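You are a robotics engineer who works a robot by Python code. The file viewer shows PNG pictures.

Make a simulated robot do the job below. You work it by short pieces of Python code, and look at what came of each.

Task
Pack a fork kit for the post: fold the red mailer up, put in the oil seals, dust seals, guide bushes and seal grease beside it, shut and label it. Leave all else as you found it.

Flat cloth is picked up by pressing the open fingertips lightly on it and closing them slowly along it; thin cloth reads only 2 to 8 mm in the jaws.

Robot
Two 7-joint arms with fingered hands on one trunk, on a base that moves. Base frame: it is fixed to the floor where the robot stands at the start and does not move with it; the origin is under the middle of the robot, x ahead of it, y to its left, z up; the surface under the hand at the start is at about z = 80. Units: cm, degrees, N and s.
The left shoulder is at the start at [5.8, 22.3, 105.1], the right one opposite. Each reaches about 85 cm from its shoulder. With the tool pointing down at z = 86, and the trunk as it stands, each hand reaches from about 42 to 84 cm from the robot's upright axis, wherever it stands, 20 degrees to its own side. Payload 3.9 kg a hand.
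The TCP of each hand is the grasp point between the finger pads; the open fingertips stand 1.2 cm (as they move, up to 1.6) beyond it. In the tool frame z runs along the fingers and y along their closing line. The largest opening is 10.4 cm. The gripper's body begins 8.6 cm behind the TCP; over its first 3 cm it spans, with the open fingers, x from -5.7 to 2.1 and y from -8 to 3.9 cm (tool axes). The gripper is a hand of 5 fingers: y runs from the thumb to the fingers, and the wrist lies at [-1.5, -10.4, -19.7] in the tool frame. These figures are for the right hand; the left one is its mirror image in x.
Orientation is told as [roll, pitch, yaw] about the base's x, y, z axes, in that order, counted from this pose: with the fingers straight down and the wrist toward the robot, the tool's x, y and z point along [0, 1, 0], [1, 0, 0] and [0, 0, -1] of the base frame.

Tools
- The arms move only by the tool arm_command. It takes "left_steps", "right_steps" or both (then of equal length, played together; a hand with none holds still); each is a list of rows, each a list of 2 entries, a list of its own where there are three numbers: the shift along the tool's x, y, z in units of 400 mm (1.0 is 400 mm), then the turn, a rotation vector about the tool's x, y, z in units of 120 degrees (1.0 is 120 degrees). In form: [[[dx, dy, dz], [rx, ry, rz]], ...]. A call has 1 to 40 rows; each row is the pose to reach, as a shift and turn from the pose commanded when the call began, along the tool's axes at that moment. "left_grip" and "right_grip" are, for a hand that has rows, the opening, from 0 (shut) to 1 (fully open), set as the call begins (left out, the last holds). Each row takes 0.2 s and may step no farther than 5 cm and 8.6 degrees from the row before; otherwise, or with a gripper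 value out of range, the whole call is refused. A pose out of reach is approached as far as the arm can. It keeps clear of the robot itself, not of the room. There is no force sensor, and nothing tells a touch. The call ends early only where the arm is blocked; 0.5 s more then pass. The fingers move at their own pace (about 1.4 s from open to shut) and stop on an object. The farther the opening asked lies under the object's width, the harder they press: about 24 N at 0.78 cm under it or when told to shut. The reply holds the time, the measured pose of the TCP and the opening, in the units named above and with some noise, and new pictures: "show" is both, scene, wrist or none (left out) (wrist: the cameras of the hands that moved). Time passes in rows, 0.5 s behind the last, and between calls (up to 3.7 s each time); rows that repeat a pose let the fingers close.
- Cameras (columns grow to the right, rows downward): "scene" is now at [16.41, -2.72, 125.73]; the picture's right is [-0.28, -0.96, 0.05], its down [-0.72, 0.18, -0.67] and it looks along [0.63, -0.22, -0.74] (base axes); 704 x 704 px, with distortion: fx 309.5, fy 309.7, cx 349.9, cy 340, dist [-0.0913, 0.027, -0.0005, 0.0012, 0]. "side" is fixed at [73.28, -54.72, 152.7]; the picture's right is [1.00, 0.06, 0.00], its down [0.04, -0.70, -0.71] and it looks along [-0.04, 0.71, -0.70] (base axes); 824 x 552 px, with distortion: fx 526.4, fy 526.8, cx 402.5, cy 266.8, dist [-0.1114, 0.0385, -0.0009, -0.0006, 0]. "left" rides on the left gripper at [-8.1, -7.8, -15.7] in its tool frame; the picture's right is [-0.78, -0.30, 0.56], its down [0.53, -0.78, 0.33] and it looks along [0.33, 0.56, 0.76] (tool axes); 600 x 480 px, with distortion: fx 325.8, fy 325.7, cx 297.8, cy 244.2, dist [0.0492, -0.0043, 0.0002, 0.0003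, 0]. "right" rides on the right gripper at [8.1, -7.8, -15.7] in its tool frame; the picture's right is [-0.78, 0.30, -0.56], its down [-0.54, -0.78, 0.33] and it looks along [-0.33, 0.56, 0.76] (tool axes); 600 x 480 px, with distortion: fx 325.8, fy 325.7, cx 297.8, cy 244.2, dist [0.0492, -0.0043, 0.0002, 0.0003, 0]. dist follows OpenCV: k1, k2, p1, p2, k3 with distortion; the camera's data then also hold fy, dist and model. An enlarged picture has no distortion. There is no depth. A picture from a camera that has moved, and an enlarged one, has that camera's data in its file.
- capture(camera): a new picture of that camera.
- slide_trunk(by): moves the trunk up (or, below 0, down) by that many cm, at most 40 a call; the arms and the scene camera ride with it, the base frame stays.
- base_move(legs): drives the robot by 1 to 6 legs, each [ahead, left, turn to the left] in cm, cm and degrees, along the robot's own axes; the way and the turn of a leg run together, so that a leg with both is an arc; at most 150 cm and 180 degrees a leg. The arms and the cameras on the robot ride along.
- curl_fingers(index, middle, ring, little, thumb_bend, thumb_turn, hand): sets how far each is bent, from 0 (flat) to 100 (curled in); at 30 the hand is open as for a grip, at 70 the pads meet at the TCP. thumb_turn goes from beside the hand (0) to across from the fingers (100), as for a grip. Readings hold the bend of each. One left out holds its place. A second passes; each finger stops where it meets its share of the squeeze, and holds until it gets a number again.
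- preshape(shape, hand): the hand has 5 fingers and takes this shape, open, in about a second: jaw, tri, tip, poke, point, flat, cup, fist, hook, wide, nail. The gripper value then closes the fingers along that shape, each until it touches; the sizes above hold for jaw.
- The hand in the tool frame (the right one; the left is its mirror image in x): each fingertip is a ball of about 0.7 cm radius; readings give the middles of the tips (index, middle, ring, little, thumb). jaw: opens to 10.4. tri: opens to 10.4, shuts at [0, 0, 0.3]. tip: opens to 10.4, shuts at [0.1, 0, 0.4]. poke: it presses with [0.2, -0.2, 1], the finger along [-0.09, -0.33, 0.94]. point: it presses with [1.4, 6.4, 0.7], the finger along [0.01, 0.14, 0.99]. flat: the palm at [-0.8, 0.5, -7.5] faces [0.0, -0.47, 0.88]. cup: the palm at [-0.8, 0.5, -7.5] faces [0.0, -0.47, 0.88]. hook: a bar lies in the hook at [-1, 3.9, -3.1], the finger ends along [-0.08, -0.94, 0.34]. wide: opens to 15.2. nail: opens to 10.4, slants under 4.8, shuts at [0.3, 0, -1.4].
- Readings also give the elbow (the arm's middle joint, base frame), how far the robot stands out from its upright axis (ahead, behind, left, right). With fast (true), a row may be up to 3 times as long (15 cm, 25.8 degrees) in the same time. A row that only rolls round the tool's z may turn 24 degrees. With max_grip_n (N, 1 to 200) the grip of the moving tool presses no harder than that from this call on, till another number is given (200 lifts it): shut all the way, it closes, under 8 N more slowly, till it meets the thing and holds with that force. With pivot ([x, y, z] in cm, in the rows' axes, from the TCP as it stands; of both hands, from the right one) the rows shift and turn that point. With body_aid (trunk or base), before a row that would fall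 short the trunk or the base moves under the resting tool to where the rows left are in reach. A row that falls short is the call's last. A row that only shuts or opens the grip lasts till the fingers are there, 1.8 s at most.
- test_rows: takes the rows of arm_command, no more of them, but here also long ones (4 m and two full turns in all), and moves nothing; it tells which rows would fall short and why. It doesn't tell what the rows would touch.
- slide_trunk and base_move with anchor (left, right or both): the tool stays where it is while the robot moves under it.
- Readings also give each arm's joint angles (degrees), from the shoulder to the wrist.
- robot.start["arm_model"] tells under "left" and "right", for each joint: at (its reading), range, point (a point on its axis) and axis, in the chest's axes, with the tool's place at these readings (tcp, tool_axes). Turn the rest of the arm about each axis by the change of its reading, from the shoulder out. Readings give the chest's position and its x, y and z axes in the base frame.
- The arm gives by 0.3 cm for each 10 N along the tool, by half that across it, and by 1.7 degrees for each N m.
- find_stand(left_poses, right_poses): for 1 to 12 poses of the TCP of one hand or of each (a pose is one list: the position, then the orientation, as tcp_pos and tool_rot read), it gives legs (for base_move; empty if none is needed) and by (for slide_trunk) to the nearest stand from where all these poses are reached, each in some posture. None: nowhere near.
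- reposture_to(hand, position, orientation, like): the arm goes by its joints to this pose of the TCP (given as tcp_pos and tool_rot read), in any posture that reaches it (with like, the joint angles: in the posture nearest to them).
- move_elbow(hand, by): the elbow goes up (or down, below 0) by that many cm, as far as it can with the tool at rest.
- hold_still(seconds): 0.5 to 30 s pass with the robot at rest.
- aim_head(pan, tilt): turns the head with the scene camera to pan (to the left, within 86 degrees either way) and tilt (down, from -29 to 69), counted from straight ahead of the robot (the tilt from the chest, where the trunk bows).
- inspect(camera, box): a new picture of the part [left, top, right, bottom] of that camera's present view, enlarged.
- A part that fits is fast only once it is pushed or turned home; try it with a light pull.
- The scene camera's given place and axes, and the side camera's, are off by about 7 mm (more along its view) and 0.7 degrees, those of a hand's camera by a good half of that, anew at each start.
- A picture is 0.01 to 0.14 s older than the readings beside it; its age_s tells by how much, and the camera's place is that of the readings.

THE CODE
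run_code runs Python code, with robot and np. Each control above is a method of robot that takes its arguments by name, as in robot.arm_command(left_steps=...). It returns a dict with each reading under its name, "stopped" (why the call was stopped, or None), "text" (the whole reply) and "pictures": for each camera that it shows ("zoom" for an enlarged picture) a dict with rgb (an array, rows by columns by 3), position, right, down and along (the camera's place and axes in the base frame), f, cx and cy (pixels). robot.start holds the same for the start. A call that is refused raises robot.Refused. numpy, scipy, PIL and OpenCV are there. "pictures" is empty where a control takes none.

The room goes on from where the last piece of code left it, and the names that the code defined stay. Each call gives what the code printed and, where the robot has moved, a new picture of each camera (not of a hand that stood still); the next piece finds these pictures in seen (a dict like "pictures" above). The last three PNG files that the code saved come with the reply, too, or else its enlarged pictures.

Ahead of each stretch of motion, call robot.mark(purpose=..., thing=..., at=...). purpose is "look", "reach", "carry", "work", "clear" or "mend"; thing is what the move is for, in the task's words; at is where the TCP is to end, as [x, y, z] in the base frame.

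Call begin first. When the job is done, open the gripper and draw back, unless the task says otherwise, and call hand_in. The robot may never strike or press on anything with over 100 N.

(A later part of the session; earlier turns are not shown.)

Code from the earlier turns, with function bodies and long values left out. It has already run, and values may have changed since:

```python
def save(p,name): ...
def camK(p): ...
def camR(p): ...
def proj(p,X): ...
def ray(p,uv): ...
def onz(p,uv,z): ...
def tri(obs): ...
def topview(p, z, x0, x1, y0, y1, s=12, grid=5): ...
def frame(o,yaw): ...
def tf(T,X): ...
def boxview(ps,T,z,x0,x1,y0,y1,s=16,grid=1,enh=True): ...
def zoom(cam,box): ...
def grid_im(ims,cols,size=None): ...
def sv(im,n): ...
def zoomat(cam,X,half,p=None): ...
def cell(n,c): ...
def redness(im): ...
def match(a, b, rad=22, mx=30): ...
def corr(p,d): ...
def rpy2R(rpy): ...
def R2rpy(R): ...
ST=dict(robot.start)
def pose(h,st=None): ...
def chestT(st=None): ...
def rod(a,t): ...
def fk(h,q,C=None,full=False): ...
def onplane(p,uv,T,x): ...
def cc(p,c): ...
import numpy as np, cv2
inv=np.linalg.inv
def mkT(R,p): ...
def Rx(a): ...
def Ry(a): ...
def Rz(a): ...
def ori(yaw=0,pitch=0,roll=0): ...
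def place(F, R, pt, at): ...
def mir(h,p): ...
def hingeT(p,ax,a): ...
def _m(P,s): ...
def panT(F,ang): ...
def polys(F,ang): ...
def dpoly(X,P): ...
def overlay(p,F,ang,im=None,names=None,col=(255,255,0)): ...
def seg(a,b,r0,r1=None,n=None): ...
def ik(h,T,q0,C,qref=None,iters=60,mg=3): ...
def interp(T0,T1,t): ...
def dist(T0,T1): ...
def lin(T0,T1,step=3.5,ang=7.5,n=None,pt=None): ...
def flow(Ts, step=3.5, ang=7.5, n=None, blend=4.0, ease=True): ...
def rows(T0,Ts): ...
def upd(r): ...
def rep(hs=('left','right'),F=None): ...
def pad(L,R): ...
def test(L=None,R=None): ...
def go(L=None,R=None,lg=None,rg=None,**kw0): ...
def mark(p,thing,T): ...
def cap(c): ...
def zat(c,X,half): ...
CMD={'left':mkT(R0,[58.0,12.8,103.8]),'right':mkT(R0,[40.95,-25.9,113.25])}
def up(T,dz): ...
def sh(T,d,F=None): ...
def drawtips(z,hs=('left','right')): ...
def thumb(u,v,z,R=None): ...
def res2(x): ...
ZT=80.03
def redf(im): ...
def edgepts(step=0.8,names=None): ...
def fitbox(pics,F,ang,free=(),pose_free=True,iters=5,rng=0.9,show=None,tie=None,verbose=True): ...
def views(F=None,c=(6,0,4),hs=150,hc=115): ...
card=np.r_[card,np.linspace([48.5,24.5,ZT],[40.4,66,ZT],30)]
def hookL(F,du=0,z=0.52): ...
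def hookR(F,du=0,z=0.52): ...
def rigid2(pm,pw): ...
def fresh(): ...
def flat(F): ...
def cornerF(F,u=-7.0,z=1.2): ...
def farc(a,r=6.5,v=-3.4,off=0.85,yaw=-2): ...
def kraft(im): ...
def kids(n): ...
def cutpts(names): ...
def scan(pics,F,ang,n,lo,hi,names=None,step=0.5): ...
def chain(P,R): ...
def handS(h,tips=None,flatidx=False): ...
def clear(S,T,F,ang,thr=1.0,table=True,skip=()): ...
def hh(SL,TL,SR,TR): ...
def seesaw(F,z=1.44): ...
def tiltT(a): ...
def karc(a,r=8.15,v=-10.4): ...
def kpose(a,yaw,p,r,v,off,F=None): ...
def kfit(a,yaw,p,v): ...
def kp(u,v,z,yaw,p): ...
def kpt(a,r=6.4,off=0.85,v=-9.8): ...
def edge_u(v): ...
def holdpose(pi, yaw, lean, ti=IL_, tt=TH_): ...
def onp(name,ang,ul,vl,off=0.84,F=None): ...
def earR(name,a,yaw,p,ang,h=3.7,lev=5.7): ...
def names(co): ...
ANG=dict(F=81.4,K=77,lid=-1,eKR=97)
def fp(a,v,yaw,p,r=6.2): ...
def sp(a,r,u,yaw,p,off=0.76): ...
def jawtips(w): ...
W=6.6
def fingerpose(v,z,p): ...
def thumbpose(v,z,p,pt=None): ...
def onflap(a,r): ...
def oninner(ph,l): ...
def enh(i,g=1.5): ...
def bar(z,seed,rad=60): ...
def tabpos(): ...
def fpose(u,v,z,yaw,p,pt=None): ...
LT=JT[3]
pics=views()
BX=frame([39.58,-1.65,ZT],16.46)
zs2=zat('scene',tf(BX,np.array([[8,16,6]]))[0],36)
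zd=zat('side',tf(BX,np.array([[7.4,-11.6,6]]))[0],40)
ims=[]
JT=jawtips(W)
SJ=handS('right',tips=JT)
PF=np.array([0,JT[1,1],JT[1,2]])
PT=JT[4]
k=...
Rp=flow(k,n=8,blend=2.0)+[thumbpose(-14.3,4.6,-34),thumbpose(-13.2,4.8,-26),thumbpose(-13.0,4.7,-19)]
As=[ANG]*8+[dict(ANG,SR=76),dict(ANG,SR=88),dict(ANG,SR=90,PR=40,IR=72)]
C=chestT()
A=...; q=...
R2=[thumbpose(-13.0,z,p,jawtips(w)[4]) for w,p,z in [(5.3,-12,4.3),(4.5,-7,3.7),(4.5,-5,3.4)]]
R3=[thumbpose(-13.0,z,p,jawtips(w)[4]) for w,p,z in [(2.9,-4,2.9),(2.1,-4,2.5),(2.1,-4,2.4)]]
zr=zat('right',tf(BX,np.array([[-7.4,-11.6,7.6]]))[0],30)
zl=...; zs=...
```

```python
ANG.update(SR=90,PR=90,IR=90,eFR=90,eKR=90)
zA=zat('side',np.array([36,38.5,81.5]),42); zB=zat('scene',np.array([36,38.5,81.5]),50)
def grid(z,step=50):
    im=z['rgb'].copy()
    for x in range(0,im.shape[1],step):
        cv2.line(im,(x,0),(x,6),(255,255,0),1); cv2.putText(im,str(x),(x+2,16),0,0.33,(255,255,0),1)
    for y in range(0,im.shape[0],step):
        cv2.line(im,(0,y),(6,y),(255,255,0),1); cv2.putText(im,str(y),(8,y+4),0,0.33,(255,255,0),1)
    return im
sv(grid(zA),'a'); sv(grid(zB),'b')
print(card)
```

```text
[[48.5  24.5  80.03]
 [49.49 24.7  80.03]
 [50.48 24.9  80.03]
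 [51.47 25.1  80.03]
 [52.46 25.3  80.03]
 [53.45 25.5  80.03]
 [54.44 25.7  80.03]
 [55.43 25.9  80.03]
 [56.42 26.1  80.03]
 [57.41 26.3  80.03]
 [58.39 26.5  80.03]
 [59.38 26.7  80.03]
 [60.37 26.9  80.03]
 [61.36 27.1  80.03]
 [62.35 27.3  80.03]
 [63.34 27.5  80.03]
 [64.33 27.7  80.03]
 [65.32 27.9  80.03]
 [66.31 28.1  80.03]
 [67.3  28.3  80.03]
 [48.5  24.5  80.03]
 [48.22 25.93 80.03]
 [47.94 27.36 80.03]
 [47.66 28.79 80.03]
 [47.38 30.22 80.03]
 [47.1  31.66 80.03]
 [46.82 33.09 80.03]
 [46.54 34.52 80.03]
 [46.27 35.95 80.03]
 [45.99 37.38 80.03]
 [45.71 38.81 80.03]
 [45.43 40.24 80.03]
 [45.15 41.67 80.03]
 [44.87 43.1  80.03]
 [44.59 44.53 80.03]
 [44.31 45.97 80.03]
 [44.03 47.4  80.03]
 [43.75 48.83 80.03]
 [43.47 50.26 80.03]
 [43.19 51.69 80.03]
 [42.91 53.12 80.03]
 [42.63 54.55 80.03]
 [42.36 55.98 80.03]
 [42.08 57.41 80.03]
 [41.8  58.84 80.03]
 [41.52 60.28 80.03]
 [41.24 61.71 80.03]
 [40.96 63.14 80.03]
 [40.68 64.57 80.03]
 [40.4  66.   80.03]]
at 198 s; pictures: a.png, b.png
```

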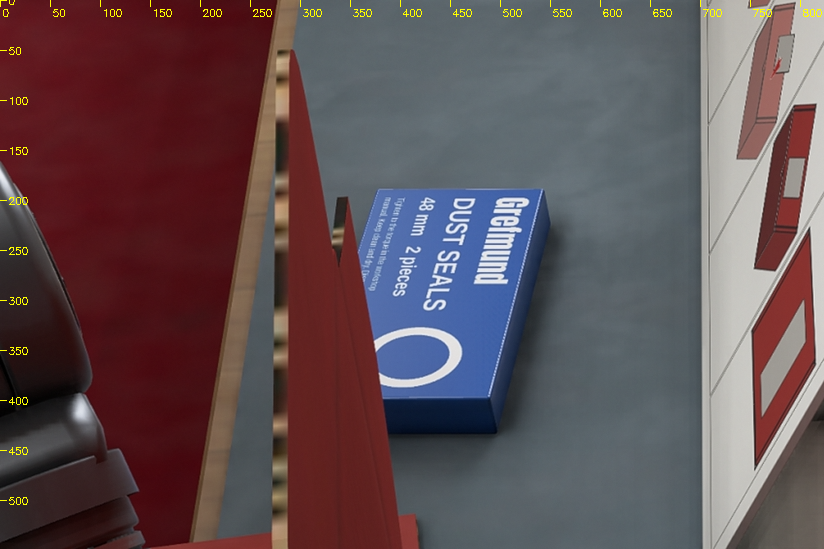

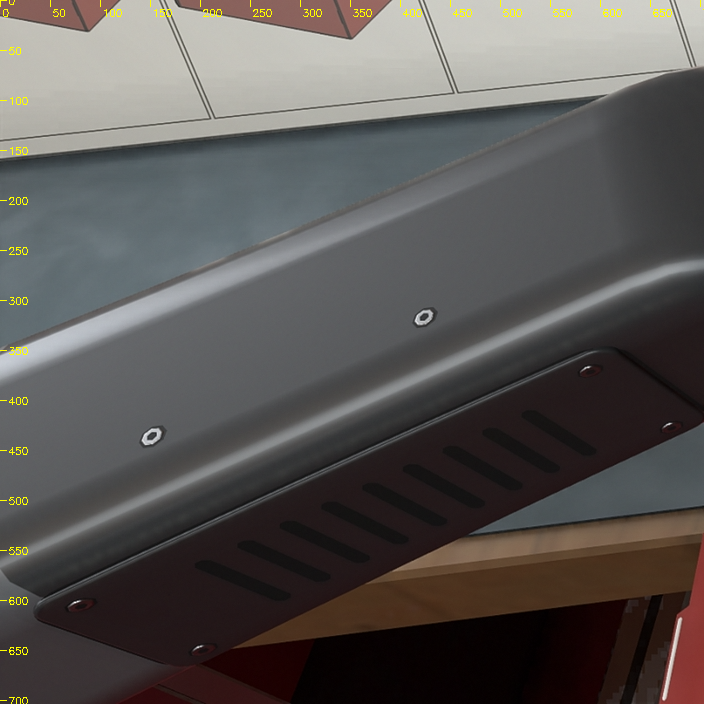

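```python
b=onz(zA,(496.5,433),ZT); print(b)
b=np.array(b).ravel()
hs=np.arange(1,3.5,0.02); e=[np.linalg.norm(proj(zA,(b+[0,0,h])[None])[0]-[490,398]) for h in hs]; hD=hs[np.argmin(e)]; print(hD,min(e))
cD=np.array([np.array(onz(zA,uv,ZT+hD)).ravel() for uv in [(490,398),(543,189),(378,189)]]); cD=np.r_[cD,[cD[0]+cD[2]-cD[1]]]
print(np.round(cD,2),np.linalg.norm(cD[1]-cD[0]),np.linalg.norm(cD[2]-cD[1]),np.round(tf(inv(BX),cD),1))
CARDP=np.array([[48.5,24.5,ZT],[63.8,27.6,106.2],[55,68.5,106.2],[40.4,66.5,ZT]])
n_=np.linalg.svd(CARDP-CARDP.mean(0))[2][2]; CARDP=CARDP-np.outer((CARDP-CARDP.mean(0))@n_,n_)
OBS={'dust':cD,'card':CARDP}
def cobs(S,T_,thr=3):
    o={}
    for k,s in S.items():
        X=tf(T_,s[:,:3])
        for n,P_ in OBS.items():
            d=(dpoly(X,P_)-s[:,3]).min()
            if d<thr: o[k+':'+n]=round(float(d),1)
    return o
tipsL=np.array(ST['left_fingertips']); print(tipsL)
TO=tipsL.copy(); TO[0]=[-0.1,5.85,0.3]; TO[4]=[0,-6,0.2]   # tip shape, fully open
SLo=handS('left',tips=TO)
def lp(u,v,z,yaw,p,roll=0,pt=None): return place(BX,ori(yaw,p,roll),TO[0] if pt is None else pt,[u,v,z])
def earL(name,a,yaw,p,ang,h=3.9,lev=5.9,roll=0):
    A=dict(ang); A[name]=a; s=1 if name[1]=='K' else -1
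    return lp(*onp(name,A,s*(7.69+h),11.74+lev,off=0.74),yaw,p,roll),A
q=np.array(ST['left_joint angles']); C=chestT()
for nm,lst in (('eKL',[(-14,-94,-10),(0,-94,-10),(30,-90,-10),(60,-84,-10),(90,-76,-10),(110,-70,-10),(124,-66,-10)]),('eFL',[(-14,-70,-10),(0,-70,-10),(30,-72,-10),(60,-76,-10),(90,-82,-10),(110,-86,-10),(124,-88,-10)])):
  for a,y,p in lst:
    T_,A=earL(nm,a,y,p,dict(ANG,eKL=92))
    q,e=ik('left',T_,q,C)[:2]
    print(nm,a,np.round(tf(inv(BX)@T_,TO[[0,4]]),1).tolist(),clear(SLo,T_,BX,A,thr=1.0),cobs(SLo,T_),np.round(q),round(float(e),2))
q=np.array(ST['right_joint angles'])
for w in (6.0,):
  Jw=jawtips(w); Sw=handS('right',tips=Jw)
  for yaw in (90,80,70,60):
    for lean in (-8,-14):
        T_=holdpose([2.0,1.2,1.0],yaw,lean,Jw[0],Jw[4])
        qq,e=ik('right',T_,q,C)[:2]
        print(yaw,lean,np.round(tf(inv(BX)@T_,Jw),1).tolist(),clear(Sw,T_,BX,ANG,thr=1.5,table=False,skip=('base',)),np.round(qq),round(float(e),2))
```

```text
[[39.96 32.19 80.03]]
1.5000000000000004 0.8925461325956128
[[39.99 32.2  81.53]
 [38.94 44.1  81.53]
 [33.05 43.63 81.53]
 [34.1  31.73 81.53]] 11.94992919946031 5.908314569857003 [[10.  32.3  1.5]
 [12.4 44.1  1.5]
 [ 6.6 45.3  1.5]
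 [ 4.2 33.6  1.5]]
[[ 0.04  4.38  0.39]
 [ 0.91 -0.44 -4.71]
 [ 2.5  -0.72 -5.47]
 [ 3.56 -0.75 -6.17]
 [ 0.01 -4.58  0.29]]
eKL -14 [[10.1, 17.3, 4.0], [11.0, 28.9, 2.0]] {'f0:eKL': -0.7} {'thumb:dust': 2.7} [ 43.  54. -42.  77. 109. -79. -81.] 0.0
eKL 0 [[8.7, 17.6, 4.0], [9.6, 29.3, 2.0]] {'f0:eKL': -0.5} {'thumb:dust': 2.3} [ 41.  56. -41.  81. 110. -77. -81.] 0.0
eKL 30 [[5.6, 17.3, 4.1], [5.7, 29.0, 2.1]] {'f0:eKL': 0.0} {} [ 33.  63. -39.  92. 112. -69. -75.] 0.0
eKL 60 [[3.2, 15.4, 4.2], [2.0, 27.1, 2.2]] {'f0:eKL': 0.0} {} [ 25.  68. -37. 104. 110. -58. -66.] 0.0
eKL 90 [[1.9, 12.6, 4.2], [-0.8, 24.0, 2.3]] {'f0:eKL': 0.0} {} [ 21.  71. -38. 114. 101. -46. -51.] 0.0
eKL 110 [[2.0, 10.5, 4.2], [-1.9, 21.6, 2.3]] {'f0:eKL': 0.0} {} [ 20.  70. -39. 120.  89. -41. -36.] 0.0
eKL 124 [[2.5, 9.2, 4.2], [-2.2, 19.9, 2.3]] {'f0:eKL': 0.0} {} [ 20.  68. -40. 122.  79. -40. -24.] 0.0
eFL -14 [[-10.0, 17.3, 4.0], [-13.9, 28.3, 2.0]] {'f0:eFL': 0.0} {} [ 35. 100. -79. 133. 125. -16. -76.] 0.01
eFL 0 [[-8.6, 17.6, 4.0], [-12.5, 28.7, 2.1]] {'f0:eFL': 0.0} {} [ 39.  98. -80. 131. 124. -18. -74.] 0.0
eFL 30 [[-5.6, 17.3, 4.1], [-9.1, 28.4, 2.1]] {'f0:eFL': 0.0} {} [ 42.  93. -77. 126. 122. -24. -70.] 0.0
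eFL 60 [[-3.1, 15.4, 4.1], [-5.8, 26.8, 2.2]] {'f0:eFL': 0.0} {} [ 44.  87. -74. 121. 117. -31. -65.] 0.0
eFL 90 [[-1.9, 12.6, 4.1], [-3.4, 24.2, 2.2]] {'f0:eFL': 0.0} {} [ 47.  79. -72. 117. 113. -38. -62.] 0.0
eFL 110 [[-1.9, 10.5, 4.1], [-2.6, 22.2, 2.2]] {'f0:eFL': 0.0} {} [ 48.  75. -71. 116. 111. -41. -61.] 0.0
eFL 124 [[-2.4, 9.2, 4.1], [-2.7, 20.9, 2.2]] {'f0:eFL': 0.0} {} [ 48.  73. -71. 117. 109. -42. -60.] 0.0
90 -8 [[2.0, 1.2, 1.0], [3.7, 1.2, 1.2], [5.3, 1.3, 1.8], [6.6, 1.2, 3.5], [2.6, -6.3, 1.1]] {'f3:K': 0.4, 'f3:lid': 0.6, 'palm:lid': 0.9} [ 107.   10. -141.   99.  -14.    6.   96.] 0.0
90 -14 [[2.0, 1.2, 1.0], [3.7, 1.2, 1.4], [5.2, 1.3, 2.2], [6.3, 1.2, 4.0], [2.6, -6.3, 1.1]] {'f3:K': 0.7, 'f3:lid': 1.2} [ 108.   10. -142.  104.   -3.   -2.   81.] 0.0
80 -8 [[2.0, 1.2, 1.0], [3.7, 0.9, 1.2], [5.3, 0.7, 1.8], [6.5, 0.4, 3.5], [1.3, -6.3, 1.1]] {'f3:K': 0.4, 'f3:lid': 0.6, 'palm:lid': 1.3} [ 109.    8. -143.  105.    8.   -5.   84.] 0.0
80 -14 [[2.0, 1.2, 1.0], [3.6, 0.9, 1.4], [5.2, 0.7, 2.2], [6.2, 0.5, 4.0], [1.3, -6.3, 1.1]] {'f3:K': 0.7, 'f3:lid': 1.2} [ 107.   11. -140.  109.   15.  -14.   70.] 0.0
70 -8 [[2.0, 1.2, 1.0], [3.6, 0.6, 1.2], [5.2, 0.2, 1.8], [6.3, -0.3, 3.5], [-0.0, -6.1, 1.1]] {'f2:K': 1.5, 'f3:K': 0.5, 'f3:lid': 0.8} [ 107.   11. -139.  109.   25.  -17.   72.] 0.0
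70 -14 [[2.0, 1.2, 1.0], [3.6, 0.6, 1.4], [5.1, 0.2, 2.2], [6.1, -0.3, 4.0], [-0.0, -6.1, 1.1]] {'f3:K': 0.9, 'f3:lid': 1.3} [ 103.   14. -134.  112.   22.  -27.   67.] 0.0
60 -8 [[2.0, 1.2, 1.0], [3.5, 0.4, 1.2], [4.9, -0.4, 1.8], [6.0, -1.1, 3.5], [-1.2, -5.6, 1.1]] {'f3:K': 0.7, 'f3:lid': 1.0} [ 102.   14. -133.  113.   29.  -30.   72.] 0.0
60 -14 [[2.0, 1.2, 1.0], [3.4, 0.4, 1.4], [4.8, -0.3, 2.2], [5.7, -0.9, 4.0], [-1.2, -5.6, 1.1]] {'f3:K': 1.1} [ 100.   14. -131.  115.   24.  -39.   71.] 0.0
at 198 s; pictures: none, as the robot has not moved
```

```python
Jw=jawtips(6.0); Sw=handS('right',tips=Jw)
HR=holdpose([1.9,0.3,1.0],73,-13,Jw[0],Jw[4])
print(np.round(tf(inv(BX)@HR,Jw),1))
E0=earL('eKL',-23,-94,-10,ANG)[0]
kL=[CMD['left'],up(CMD['left'],3.2),lp(1.6,11,4.8,-87,-4,10),lp(2.2,20.2,7.6,-90,-8,3),lp(11.4,20.4,7.4,-94,-10),E0]
Lp=flow(kL,n=14,blend=2.2)
Rc=CMD['right']
kR=[Rc,up(Rc,0.3),place(BX,ori(88,-3),[0,0,0],[-1.2,-11.2,10.4]),up(HR,9.2),up(HR,0.9)]
Rp=[Rc]+flow(kR,n=13,blend=2.0)
qL=np.array(ST['left_joint angles']); qR=np.array(ST['right_joint angles'])
for TL_,TR_ in zip(Lp,Rp):
    qL,e1=ik('left',TL_,qL,C)[:2]; qR,e2=ik('right',TR_,qR,C)[:2]
    print(np.round(tf(inv(BX)@TL_,TO[[0]])[0],1),clear(SLo,TL_,BX,ANG,thr=0.9,skip=('base',)),cobs(SLo,TL_),'|',np.round(tf(inv(BX)@TR_,Jw[[4]])[0],1),clear(Sw,TR_,BX,ANG,thr=0.8,table=False,skip=('base',)),hh(SLo,TL_,Sw,TR_),round(float(e1+e2),2))
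r=test(Lp,Rp)
```

```text
[[ 1.9  0.3  1. ]
 [ 3.5 -0.2  1.3]
 [ 5.  -0.6  2.1]
 [ 6.1 -1.   3.9]
 [ 0.3 -7.   1.1]]
[ 2.8 -2.5  1.8] {} {} | [ -1.3 -14.9   2.2] {} 2.8 0.0
[ 2.6 -0.4  3.5] {} {} | [ -1.3 -14.9   3.3] {} 4.8 0.0
[2.3 2.6 3.8] {} {} | [ -1.3 -15.    5.3] {} 8.0 0.0
[2.1 5.5 4.2] {} {} | [ -1.3 -15.    7.3] {} 11.2 0.0
[1.8 8.5 4.5] {} {} | [ -1.3 -14.6   9.2] {} 14.0 0.0
[ 1.7 11.4  5. ] {} {} | [ -0.9 -13.1   9.9] {} 15.5 0.0
[ 1.8 14.3  5.8] {} {} | [ -0.6 -11.4  10. ] {} 16.6 0.01
[ 2.  17.1  6.7] {} {} | [-0.3 -9.8 10.1] {} 17.6 0.01
[ 2.8 19.8  7.5] {} {} | [ 0.1 -8.1 10.1] {} 18.5 0.0
[ 5.5 20.3  7.5] {} {} | [ 0.3 -7.1  8.7] {} 17.7 0.0
[ 8.4 20.3  7.5] {} {} | [ 0.3 -7.   6.8] {} 17.9 0.0
[11.  19.9  6.9] {} {} | [ 0.3 -7.   4.8] {} 18.1 0.0
[11.1 17.8  4.8] {} {'thumb:dust': 2.9} | [ 0.3 -7.   2.9] {} 16.3 0.0
[10.9 16.8  3.9] {} {} | [ 0.3 -7.   2. ] {} 15.4 0.0
every row is in reach
left fingertips at the last pose, as now bent (base frame): [[45.0, 19.2, 83.6], [44.7, 24.8, 87.8], [46.2, 25.5, 88.6], [47.2, 26.0, 89.2], [43.2, 27.9, 82.2]]
right fingertips at the last pose, as now bent (base frame): [[41.2, -3.7, 82.3], [42.9, -3.5, 82.7], [44.4, -3.1, 83.3], [45.6, -3.1, 84.7], [41.8, -5.6, 82.5]]
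at 198 s; pictures: scene, side
```

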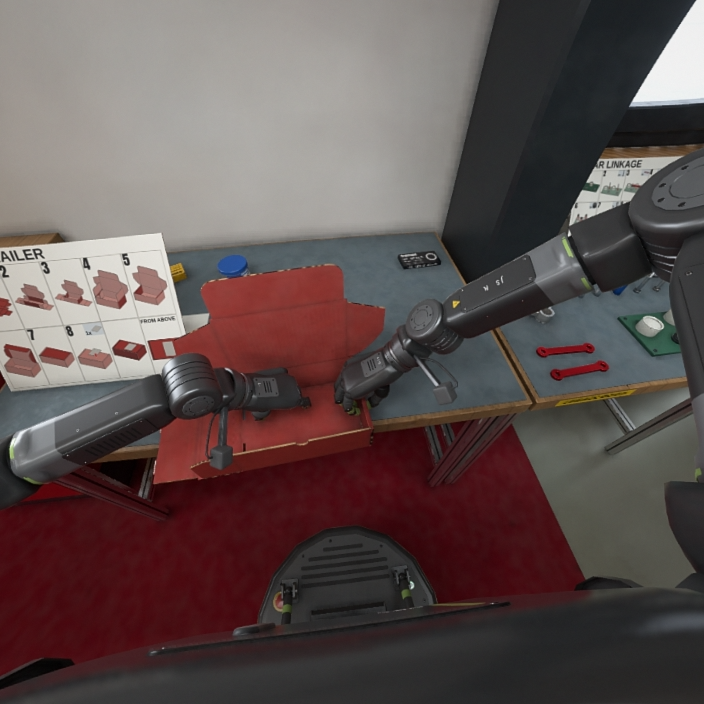

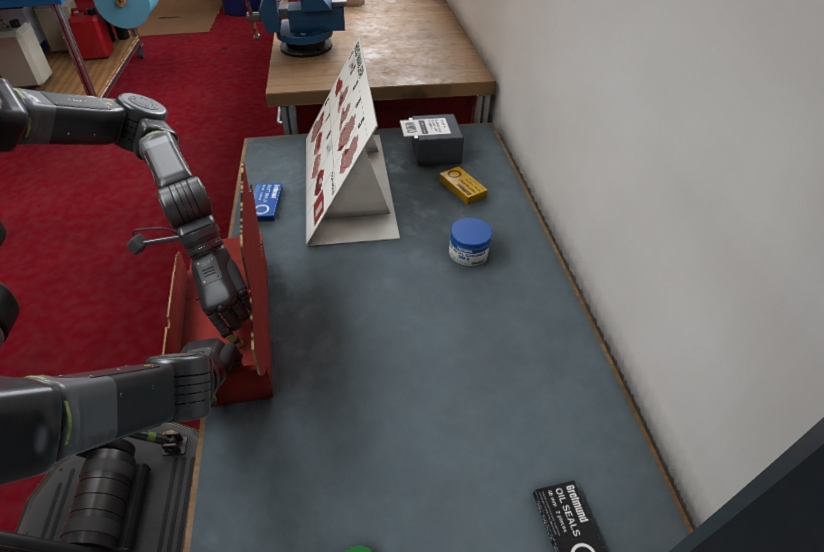

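```python
Ra=[Rc,up(Rc,1.6),interp(up(Rc,4.6),kR[2],0.3),kR[2]]
mark('clear','right side wall of the mailer',Ra[-1])
go([CMD['left']]*4,Ra,rg=6.0/10.4)
rep()
pics=views()
o2=fitbox(pics,BX,ANG,free=['F','K','lid','SR'],rng=0.7)
sv(overlay(pics[1],*o2),'a'); sv(enh(zat('left',tf(BX,np.array([[0,-11,2]]))[0],110)['rgb']),'b')
sv(enh(zat('scene',tf(BX,np.array([[-4,-11.6,4]]))[0],32)['rgb']),'c')
```

```text
left tcp [40.78  2.15 81.49] box [2.23 3.3  1.46] rpy [ 13.5    0.   -84.36] dev [ 0.   -0.04  1.09] 0.5 deg open 7.42 tip
   q [48.3, 47.6, -69.6, 117.9, 55.4, -51.9, -16.8] tips(box) [[2.75, -1.14, 1.12], [1.97, 3.72, 6.25], [3.31, 4.13, 7.36], [4.17, 4.25, 8.29], [1.85, 7.84, 1.09]]
right tcp [ 41.62 -12.53  90.51] box [ -1.13 -11.01  10.48] rpy [-0.3  -3.2  88.14] dev [0.07 0.19 0.08] 0.4 deg open 5.97 jaw
   q [122.6, 25.8, -146.1, 111.6, -4.8, 20.0, 89.2] tips(box) [[-1.65, -7.27, 10.3], [0.08, -7.35, 10.34], [1.8, -7.37, 10.81], [3.21, -7.39, 11.95], [-1.25, -14.77, 9.94]]
fit o [39.51 -1.4  80.03] rpy [ 0.   -0.   16.18] {'F': (87.9, 33), 'K': (89.4, 1), 'lid': (-2.6, 0), 'SR': (-97.3, 1)} med res 0.053 n 198
at 201 s; pictures: scene, right, side, a.png, b.png, c.png
```

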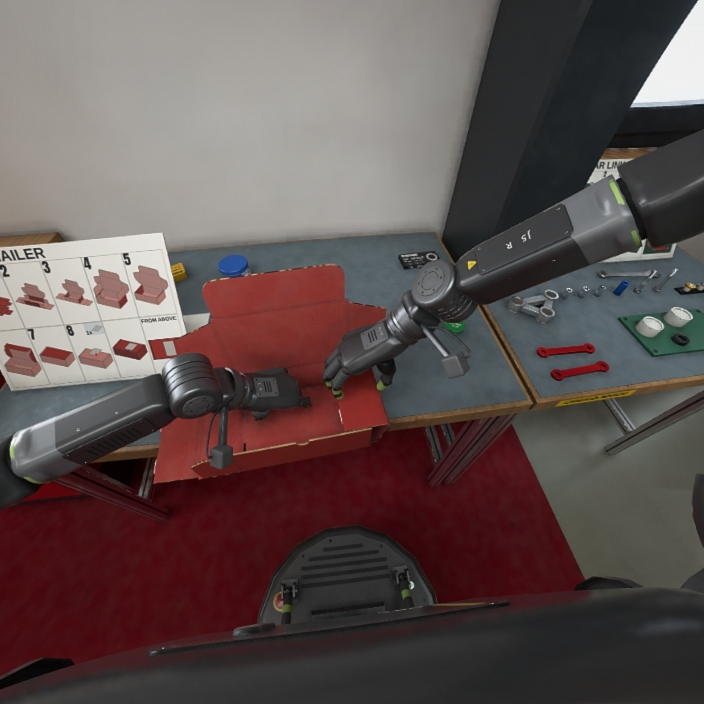

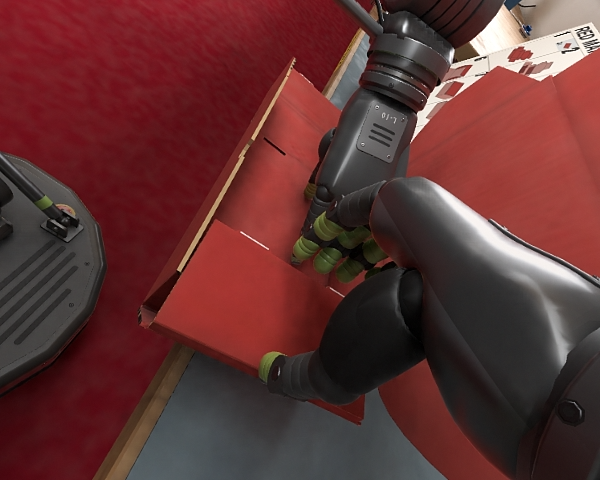

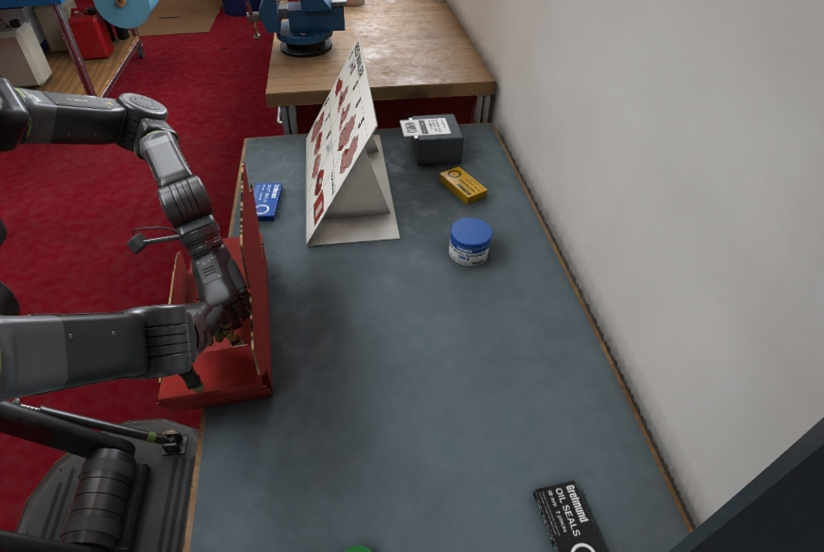

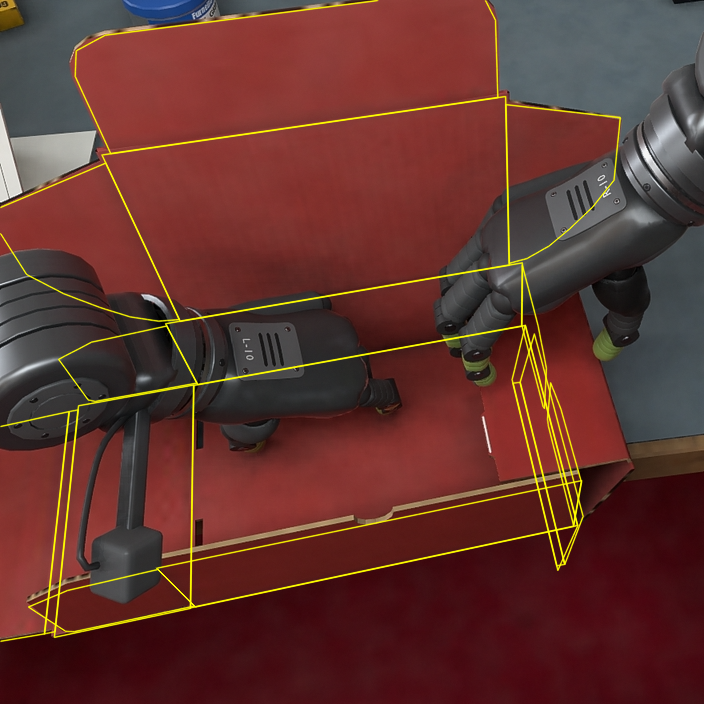

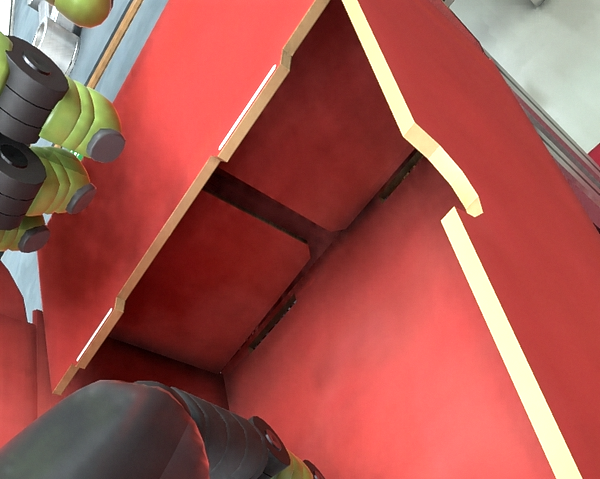

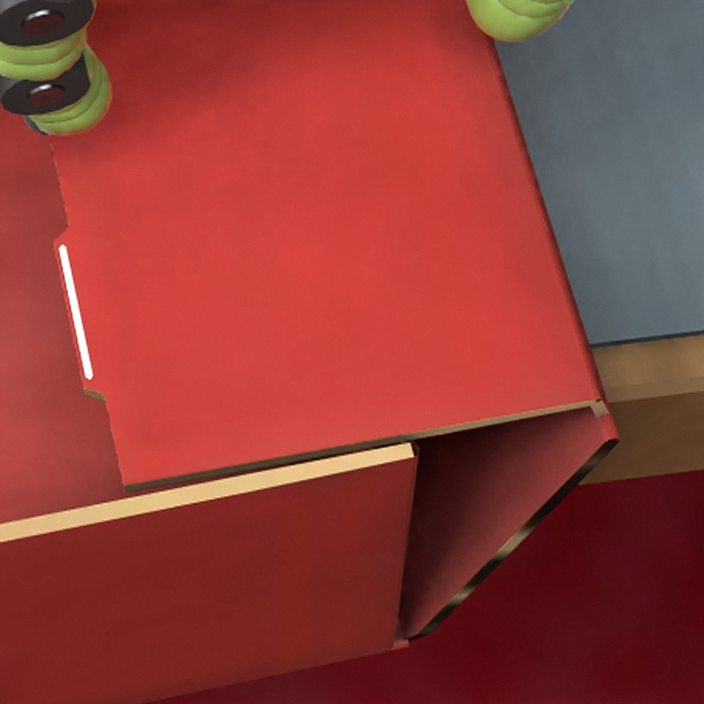

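```python
Aop=dict(ANG,SR=68,PR=42,IR=80)
J6=jawtips(6.0)
Rp=[thumbpose(v,z,p,J6[4]) for v,z,p in [(-16.2,9.4,-10),(-17.3,8.2,-17),(-17.0,5.9,-24),(-15.4,4.7,-30),(-14.1,4.6,-26),(-13.2,4.6,-19),(-13.0,4.4,-12)]]
for T_,sr in zip(Rp,(68,68,68,68,77,87,90)): print(np.round(tf(inv(BX)@T_,J6[[1,4]]),1).tolist(),clear(Sw,T_,BX,dict(Aop,SR=sr),thr=0.6))
mark('mend','right side wall of the mailer: roll it shut again',Rp[-1])
go([CMD['left']]*len(Rp),Rp)
R2=[thumbpose(-13.0,z,p,jawtips(w)[4]) for w,p,z in [(4.4,-7,3.8),(3.0,-5,3.3),(1.7,-4,3.0),(0.9,-3,2.9),(0.7,-3,2.9)]]
go([CMD['left']]*len(R2),R2,rg=0)
rep()
print(np.round(ST['right_fingertips'],2),ST['right_bend'])
def look_lock(s=-1):
    c='left' if s<0 else 'right'
    z1=zat(c,tf(BX,np.array([[-3.5,s*11.4,0.4]]))[0],32); z2=zat(c,tf(BX,np.array([[4,s*11.4,0.4]]))[0],32)
    z3=zat('scene',tf(BX,np.array([[-5.5,s*11.6,4]]))[0],14)
    sv(np.concatenate([enh(z1['rgb'],2.0),enh(z2['rgb'],2.0)],1),'a'); sv(enh(z3['rgb'],1.6),'b')
    return z1,z2,z3
Z1=look_lock()
```

```text
[[-0.2, -8.8, 10.6], [-1.3, -16.2, 9.4]] {}
[[-0.2, -10.1, 10.2], [-1.3, -17.3, 8.2]] {}
[[-0.2, -10.1, 8.8], [-1.3, -17.0, 5.9]] {}
[[-0.2, -8.8, 8.3], [-1.3, -15.4, 4.7]] {'f1:IR': 0.6, 'thumb:SR': 0.4, 'thumb:PR': 0.4}
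[[-0.2, -7.3, 7.8], [-1.3, -14.1, 4.6]] {'thumb:SR': 0.0, 'thumb:PR': 0.3}
[[-0.2, -6.1, 6.9], [-1.3, -13.2, 4.6]] {'thumb:eFR': 0.5, 'thumb:SR': -0.0, 'thumb:PR': 0.4}
[[-0.2, -5.6, 5.8], [-1.3, -13.0, 4.4]] {'f0:IR': 0.2, 'f1:IR': 0.2, 'f2:IR': 0.5, 'thumb:eFR': 0.3, 'thumb:SR': -0.0, 'thumb:PR': 0.2}
left tcp [40.71  2.16 81.42] box [2.16 3.33 1.39] rpy [ 13.5   -0.1  -84.36] dev [-0.06 -0.01  1.02] 0.6 deg open 7.6 tip
   q [48.9, 47.8, -69.6, 118.5, 55.5, -52.3, -16.3] tips(box) [[2.68, -1.05, 1.05], [1.91, 3.76, 6.18], [3.24, 4.17, 7.29], [4.1, 4.29, 8.22], [1.84, 7.81, 1.1]]
right tcp [ 41.73 -13.35  83.24] box [ -1.25 -11.83   3.21] rpy [ 0.1  -2.9  90.04] dev [ 0.05  0.04 -0.05] 0.1 deg open 3.58 jaw
   q [110.4, 27.2, -143.9, 106.6, -12.7, 18.1, 87.6] tips(box) [[-1.79, -9.54, 3.01], [-0.2, -9.43, 3.08], [1.43, -9.11, 3.36], [3.07, -9.61, 4.5], [-1.32, -13.76, 2.95]]
[[ 0.53  2.28  0.32]
 [-1.06  2.39  0.25]
 [-2.69  2.72 -0.02]
 [-4.32  2.28 -1.18]
 [ 0.07 -1.94  0.16]] [58.0, 58.0, 55.0, 60.0, 58.0, 100.0]
at 205 s; pictures: scene, right, side, a.png, b.png
```

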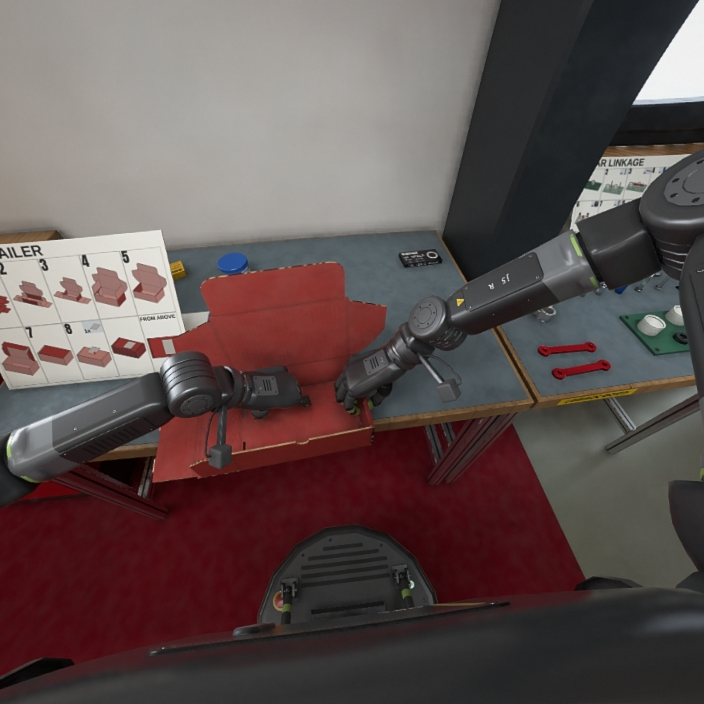

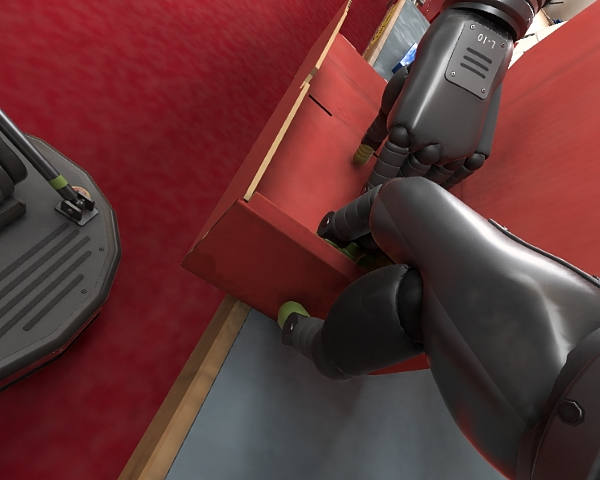

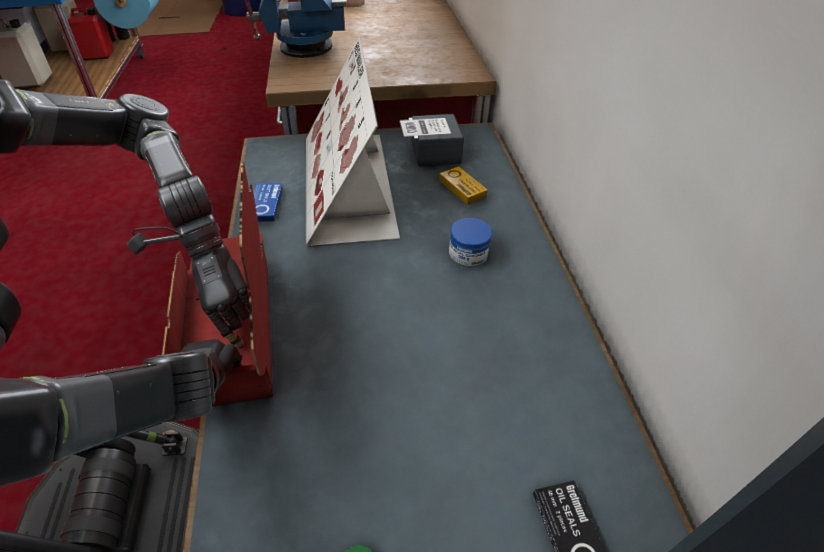

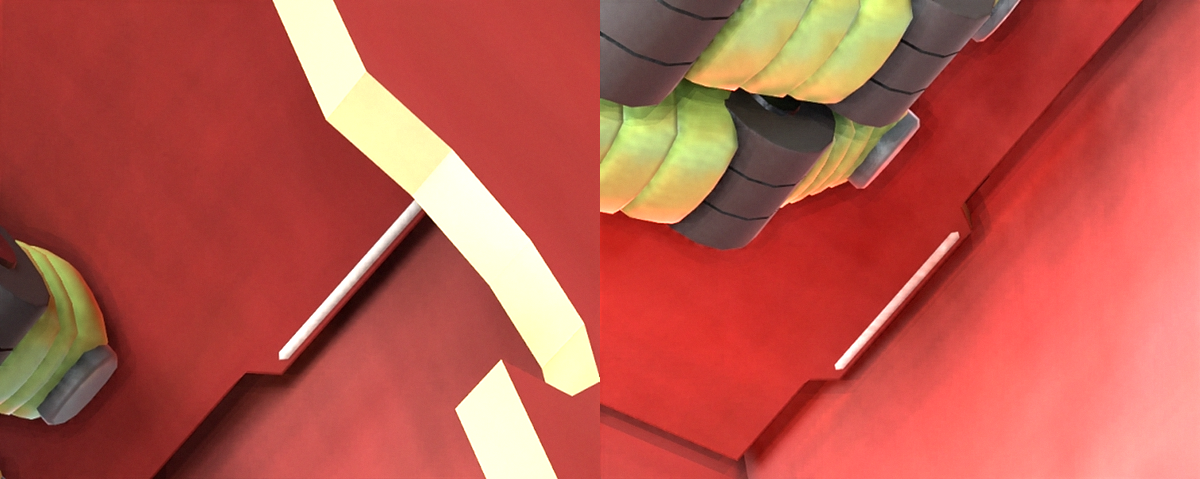

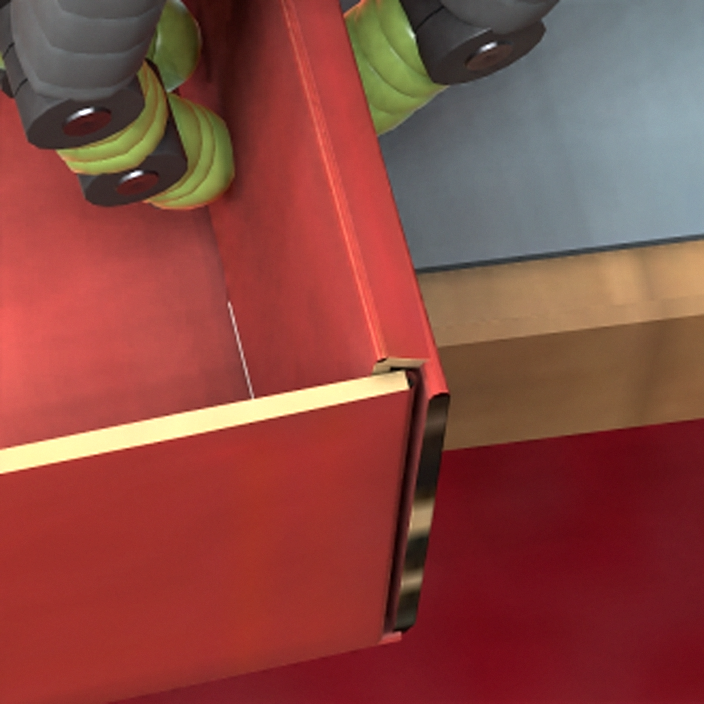

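```python
zl=zat('left',tf(BX,np.array([[0,-11,2]]))[0],110); sv(drawtips(zl,('right',)),'c')
T1=sh(CMD['right'],[0,0.3,0])
go([CMD['left']]*4,[T1]*4,rg=0)
rep()
print(np.round(ST['right_fingertips'],2),ST['right_bend'])
Z1=look_lock()
```

```text
left tcp [40.73  2.16 81.41] box [2.18 3.33 1.38] rpy [ 13.5   -0.2  -84.36] dev [-0.04 -0.01  1.01] 0.6 deg open 7.38 tip
   q [48.8, 47.9, -69.5, 118.5, 55.6, -51.9, -16.6] tips(box) [[2.7, -1.05, 1.05], [1.92, 3.76, 6.17], [3.26, 4.18, 7.28], [4.12, 4.3, 8.21], [1.86, 7.81, 1.08]]
right tcp [ 41.6  -13.28  83.39] box [ -1.36 -11.73   3.36] rpy [ 0.1  -2.9  90.14] dev [-0.06 -0.16  0.1 ] 0.2 deg open 0.99 jaw
   q [110.5, 26.8, -143.9, 106.5, -12.5, 18.1, 87.8] tips(box) [[-1.89, -10.65, 3.04], [-0.26, -10.69, 3.07], [1.4, -10.25, 3.59], [3.01, -10.76, 4.55], [-1.43, -12.6, 3.2]]
[[ 0.53  1.06  0.38]
 [-1.1   1.02  0.34]
 [-2.76  1.48 -0.16]
 [-4.37  1.01 -1.15]
 [ 0.07 -0.88  0.12]] [69.0, 68.0, 65.0, 69.0, 65.0, 100.0]
at 206 s; pictures: scene, right, side, c.png, a.png, b.png
```

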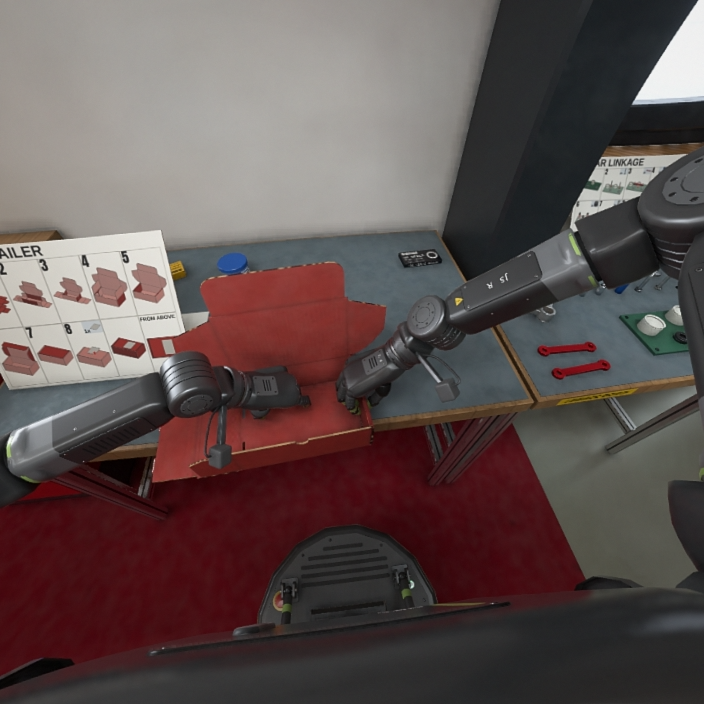

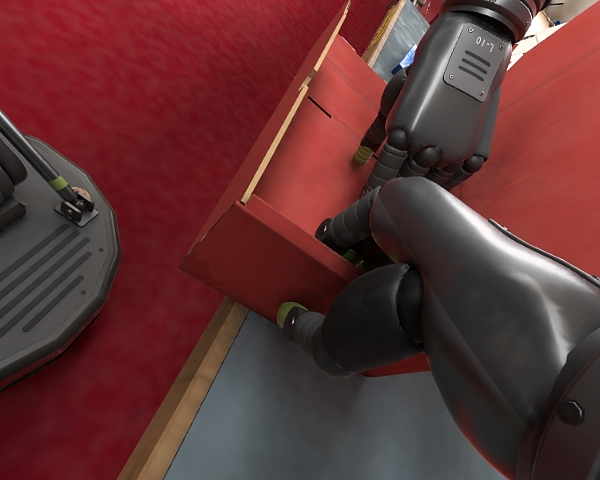

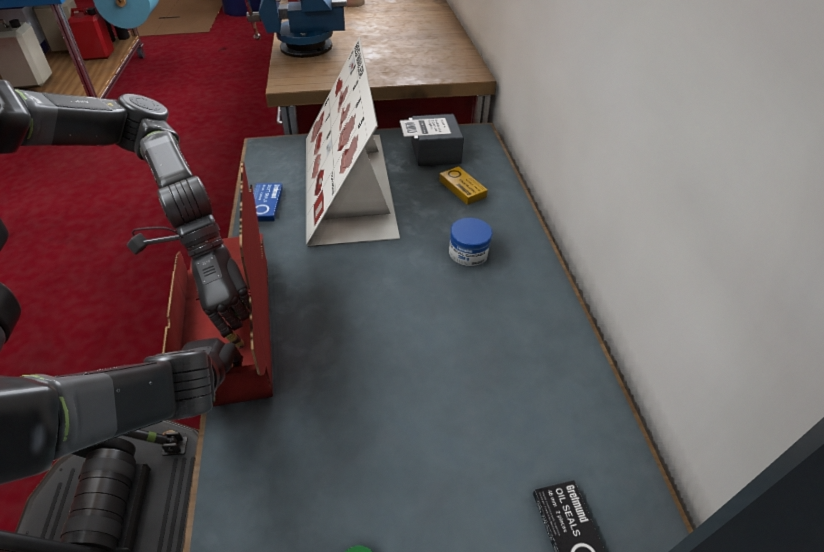

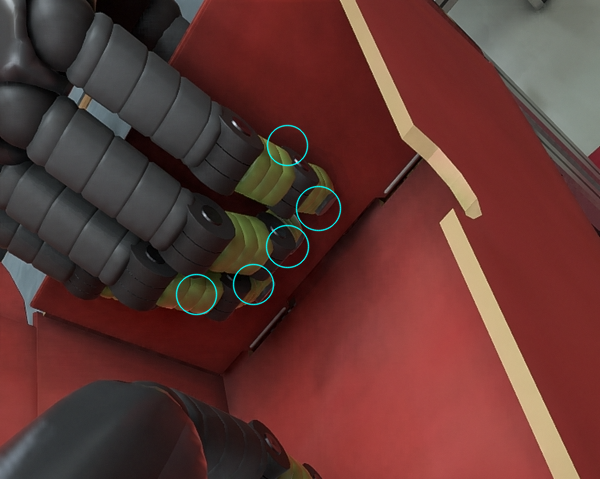

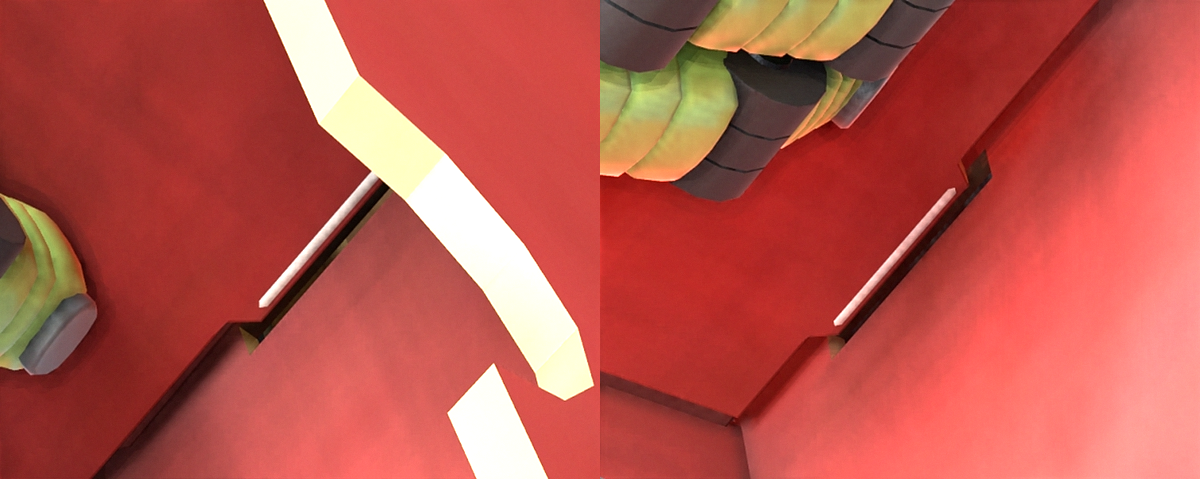

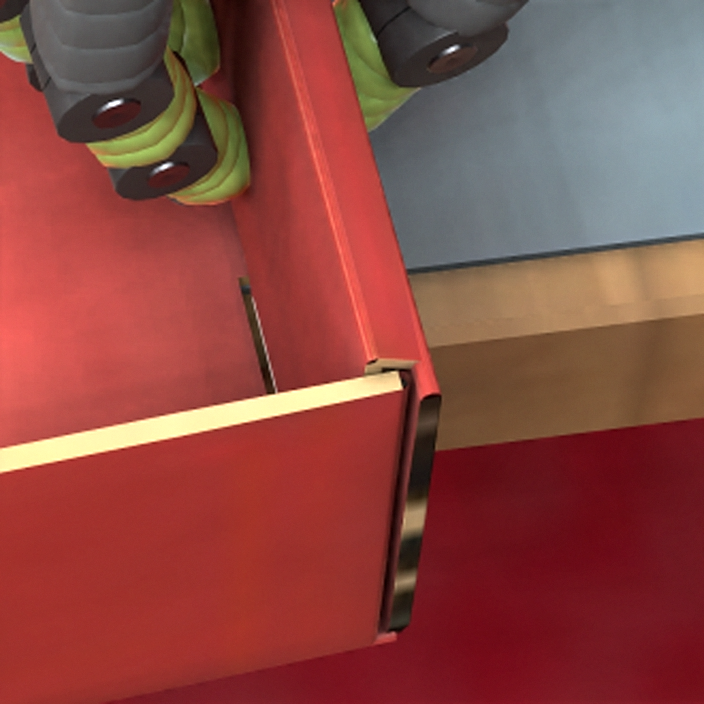

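```python
Rp=[up(CMD['right'],-d) for d in (0.5,1.0,1.4)]
mark('work','tabs of the right side wall into their slots',Rp[-1])
go([CMD['left']]*3,Rp)
rep()
print(np.round(ST['right_fingertips'],2),ST['right_bend'])
Z1=look_lock()
```

```text
left tcp [40.71  2.06 81.35] box [2.13 3.24 1.32] rpy [ 13.7    0.2  -84.36] dev [-0.09 -0.1   0.95] 0.8 deg open 7.46 tip
   q [48.8, 47.6, -69.6, 118.2, 55.3, -52.2, -16.4] tips(box) [[2.7, -1.24, 0.92], [1.86, 3.64, 6.11], [3.19, 4.05, 7.23], [4.05, 4.16, 8.16], [1.85, 7.79, 1.11]]
right tcp [ 41.77 -13.11  82.92] box [ -1.15 -11.61   2.89] rpy [-0.2  -3.3  90.14] dev [ 0.15 -0.04  1.03] 0.4 deg open 1.03 jaw
   q [109.1, 26.8, -143.4, 105.7, -12.6, 17.7, 87.1] tips(box) [[-1.86, -10.8, 2.59], [0.06, -10.67, 2.65], [1.58, -10.33, 3.11], [3.22, -10.66, 4.11], [-1.21, -12.48, 2.72]]
[[ 0.71  0.79  0.34]
 [-1.21  0.92  0.3 ]
 [-2.73  1.28 -0.14]
 [-4.37  1.01 -1.15]
 [ 0.07 -0.88  0.12]] [70.0, 70.0, 67.0, 70.0, 65.0, 100.0]
at 207 s; pictures: scene, right, side, a.png, b.png
```

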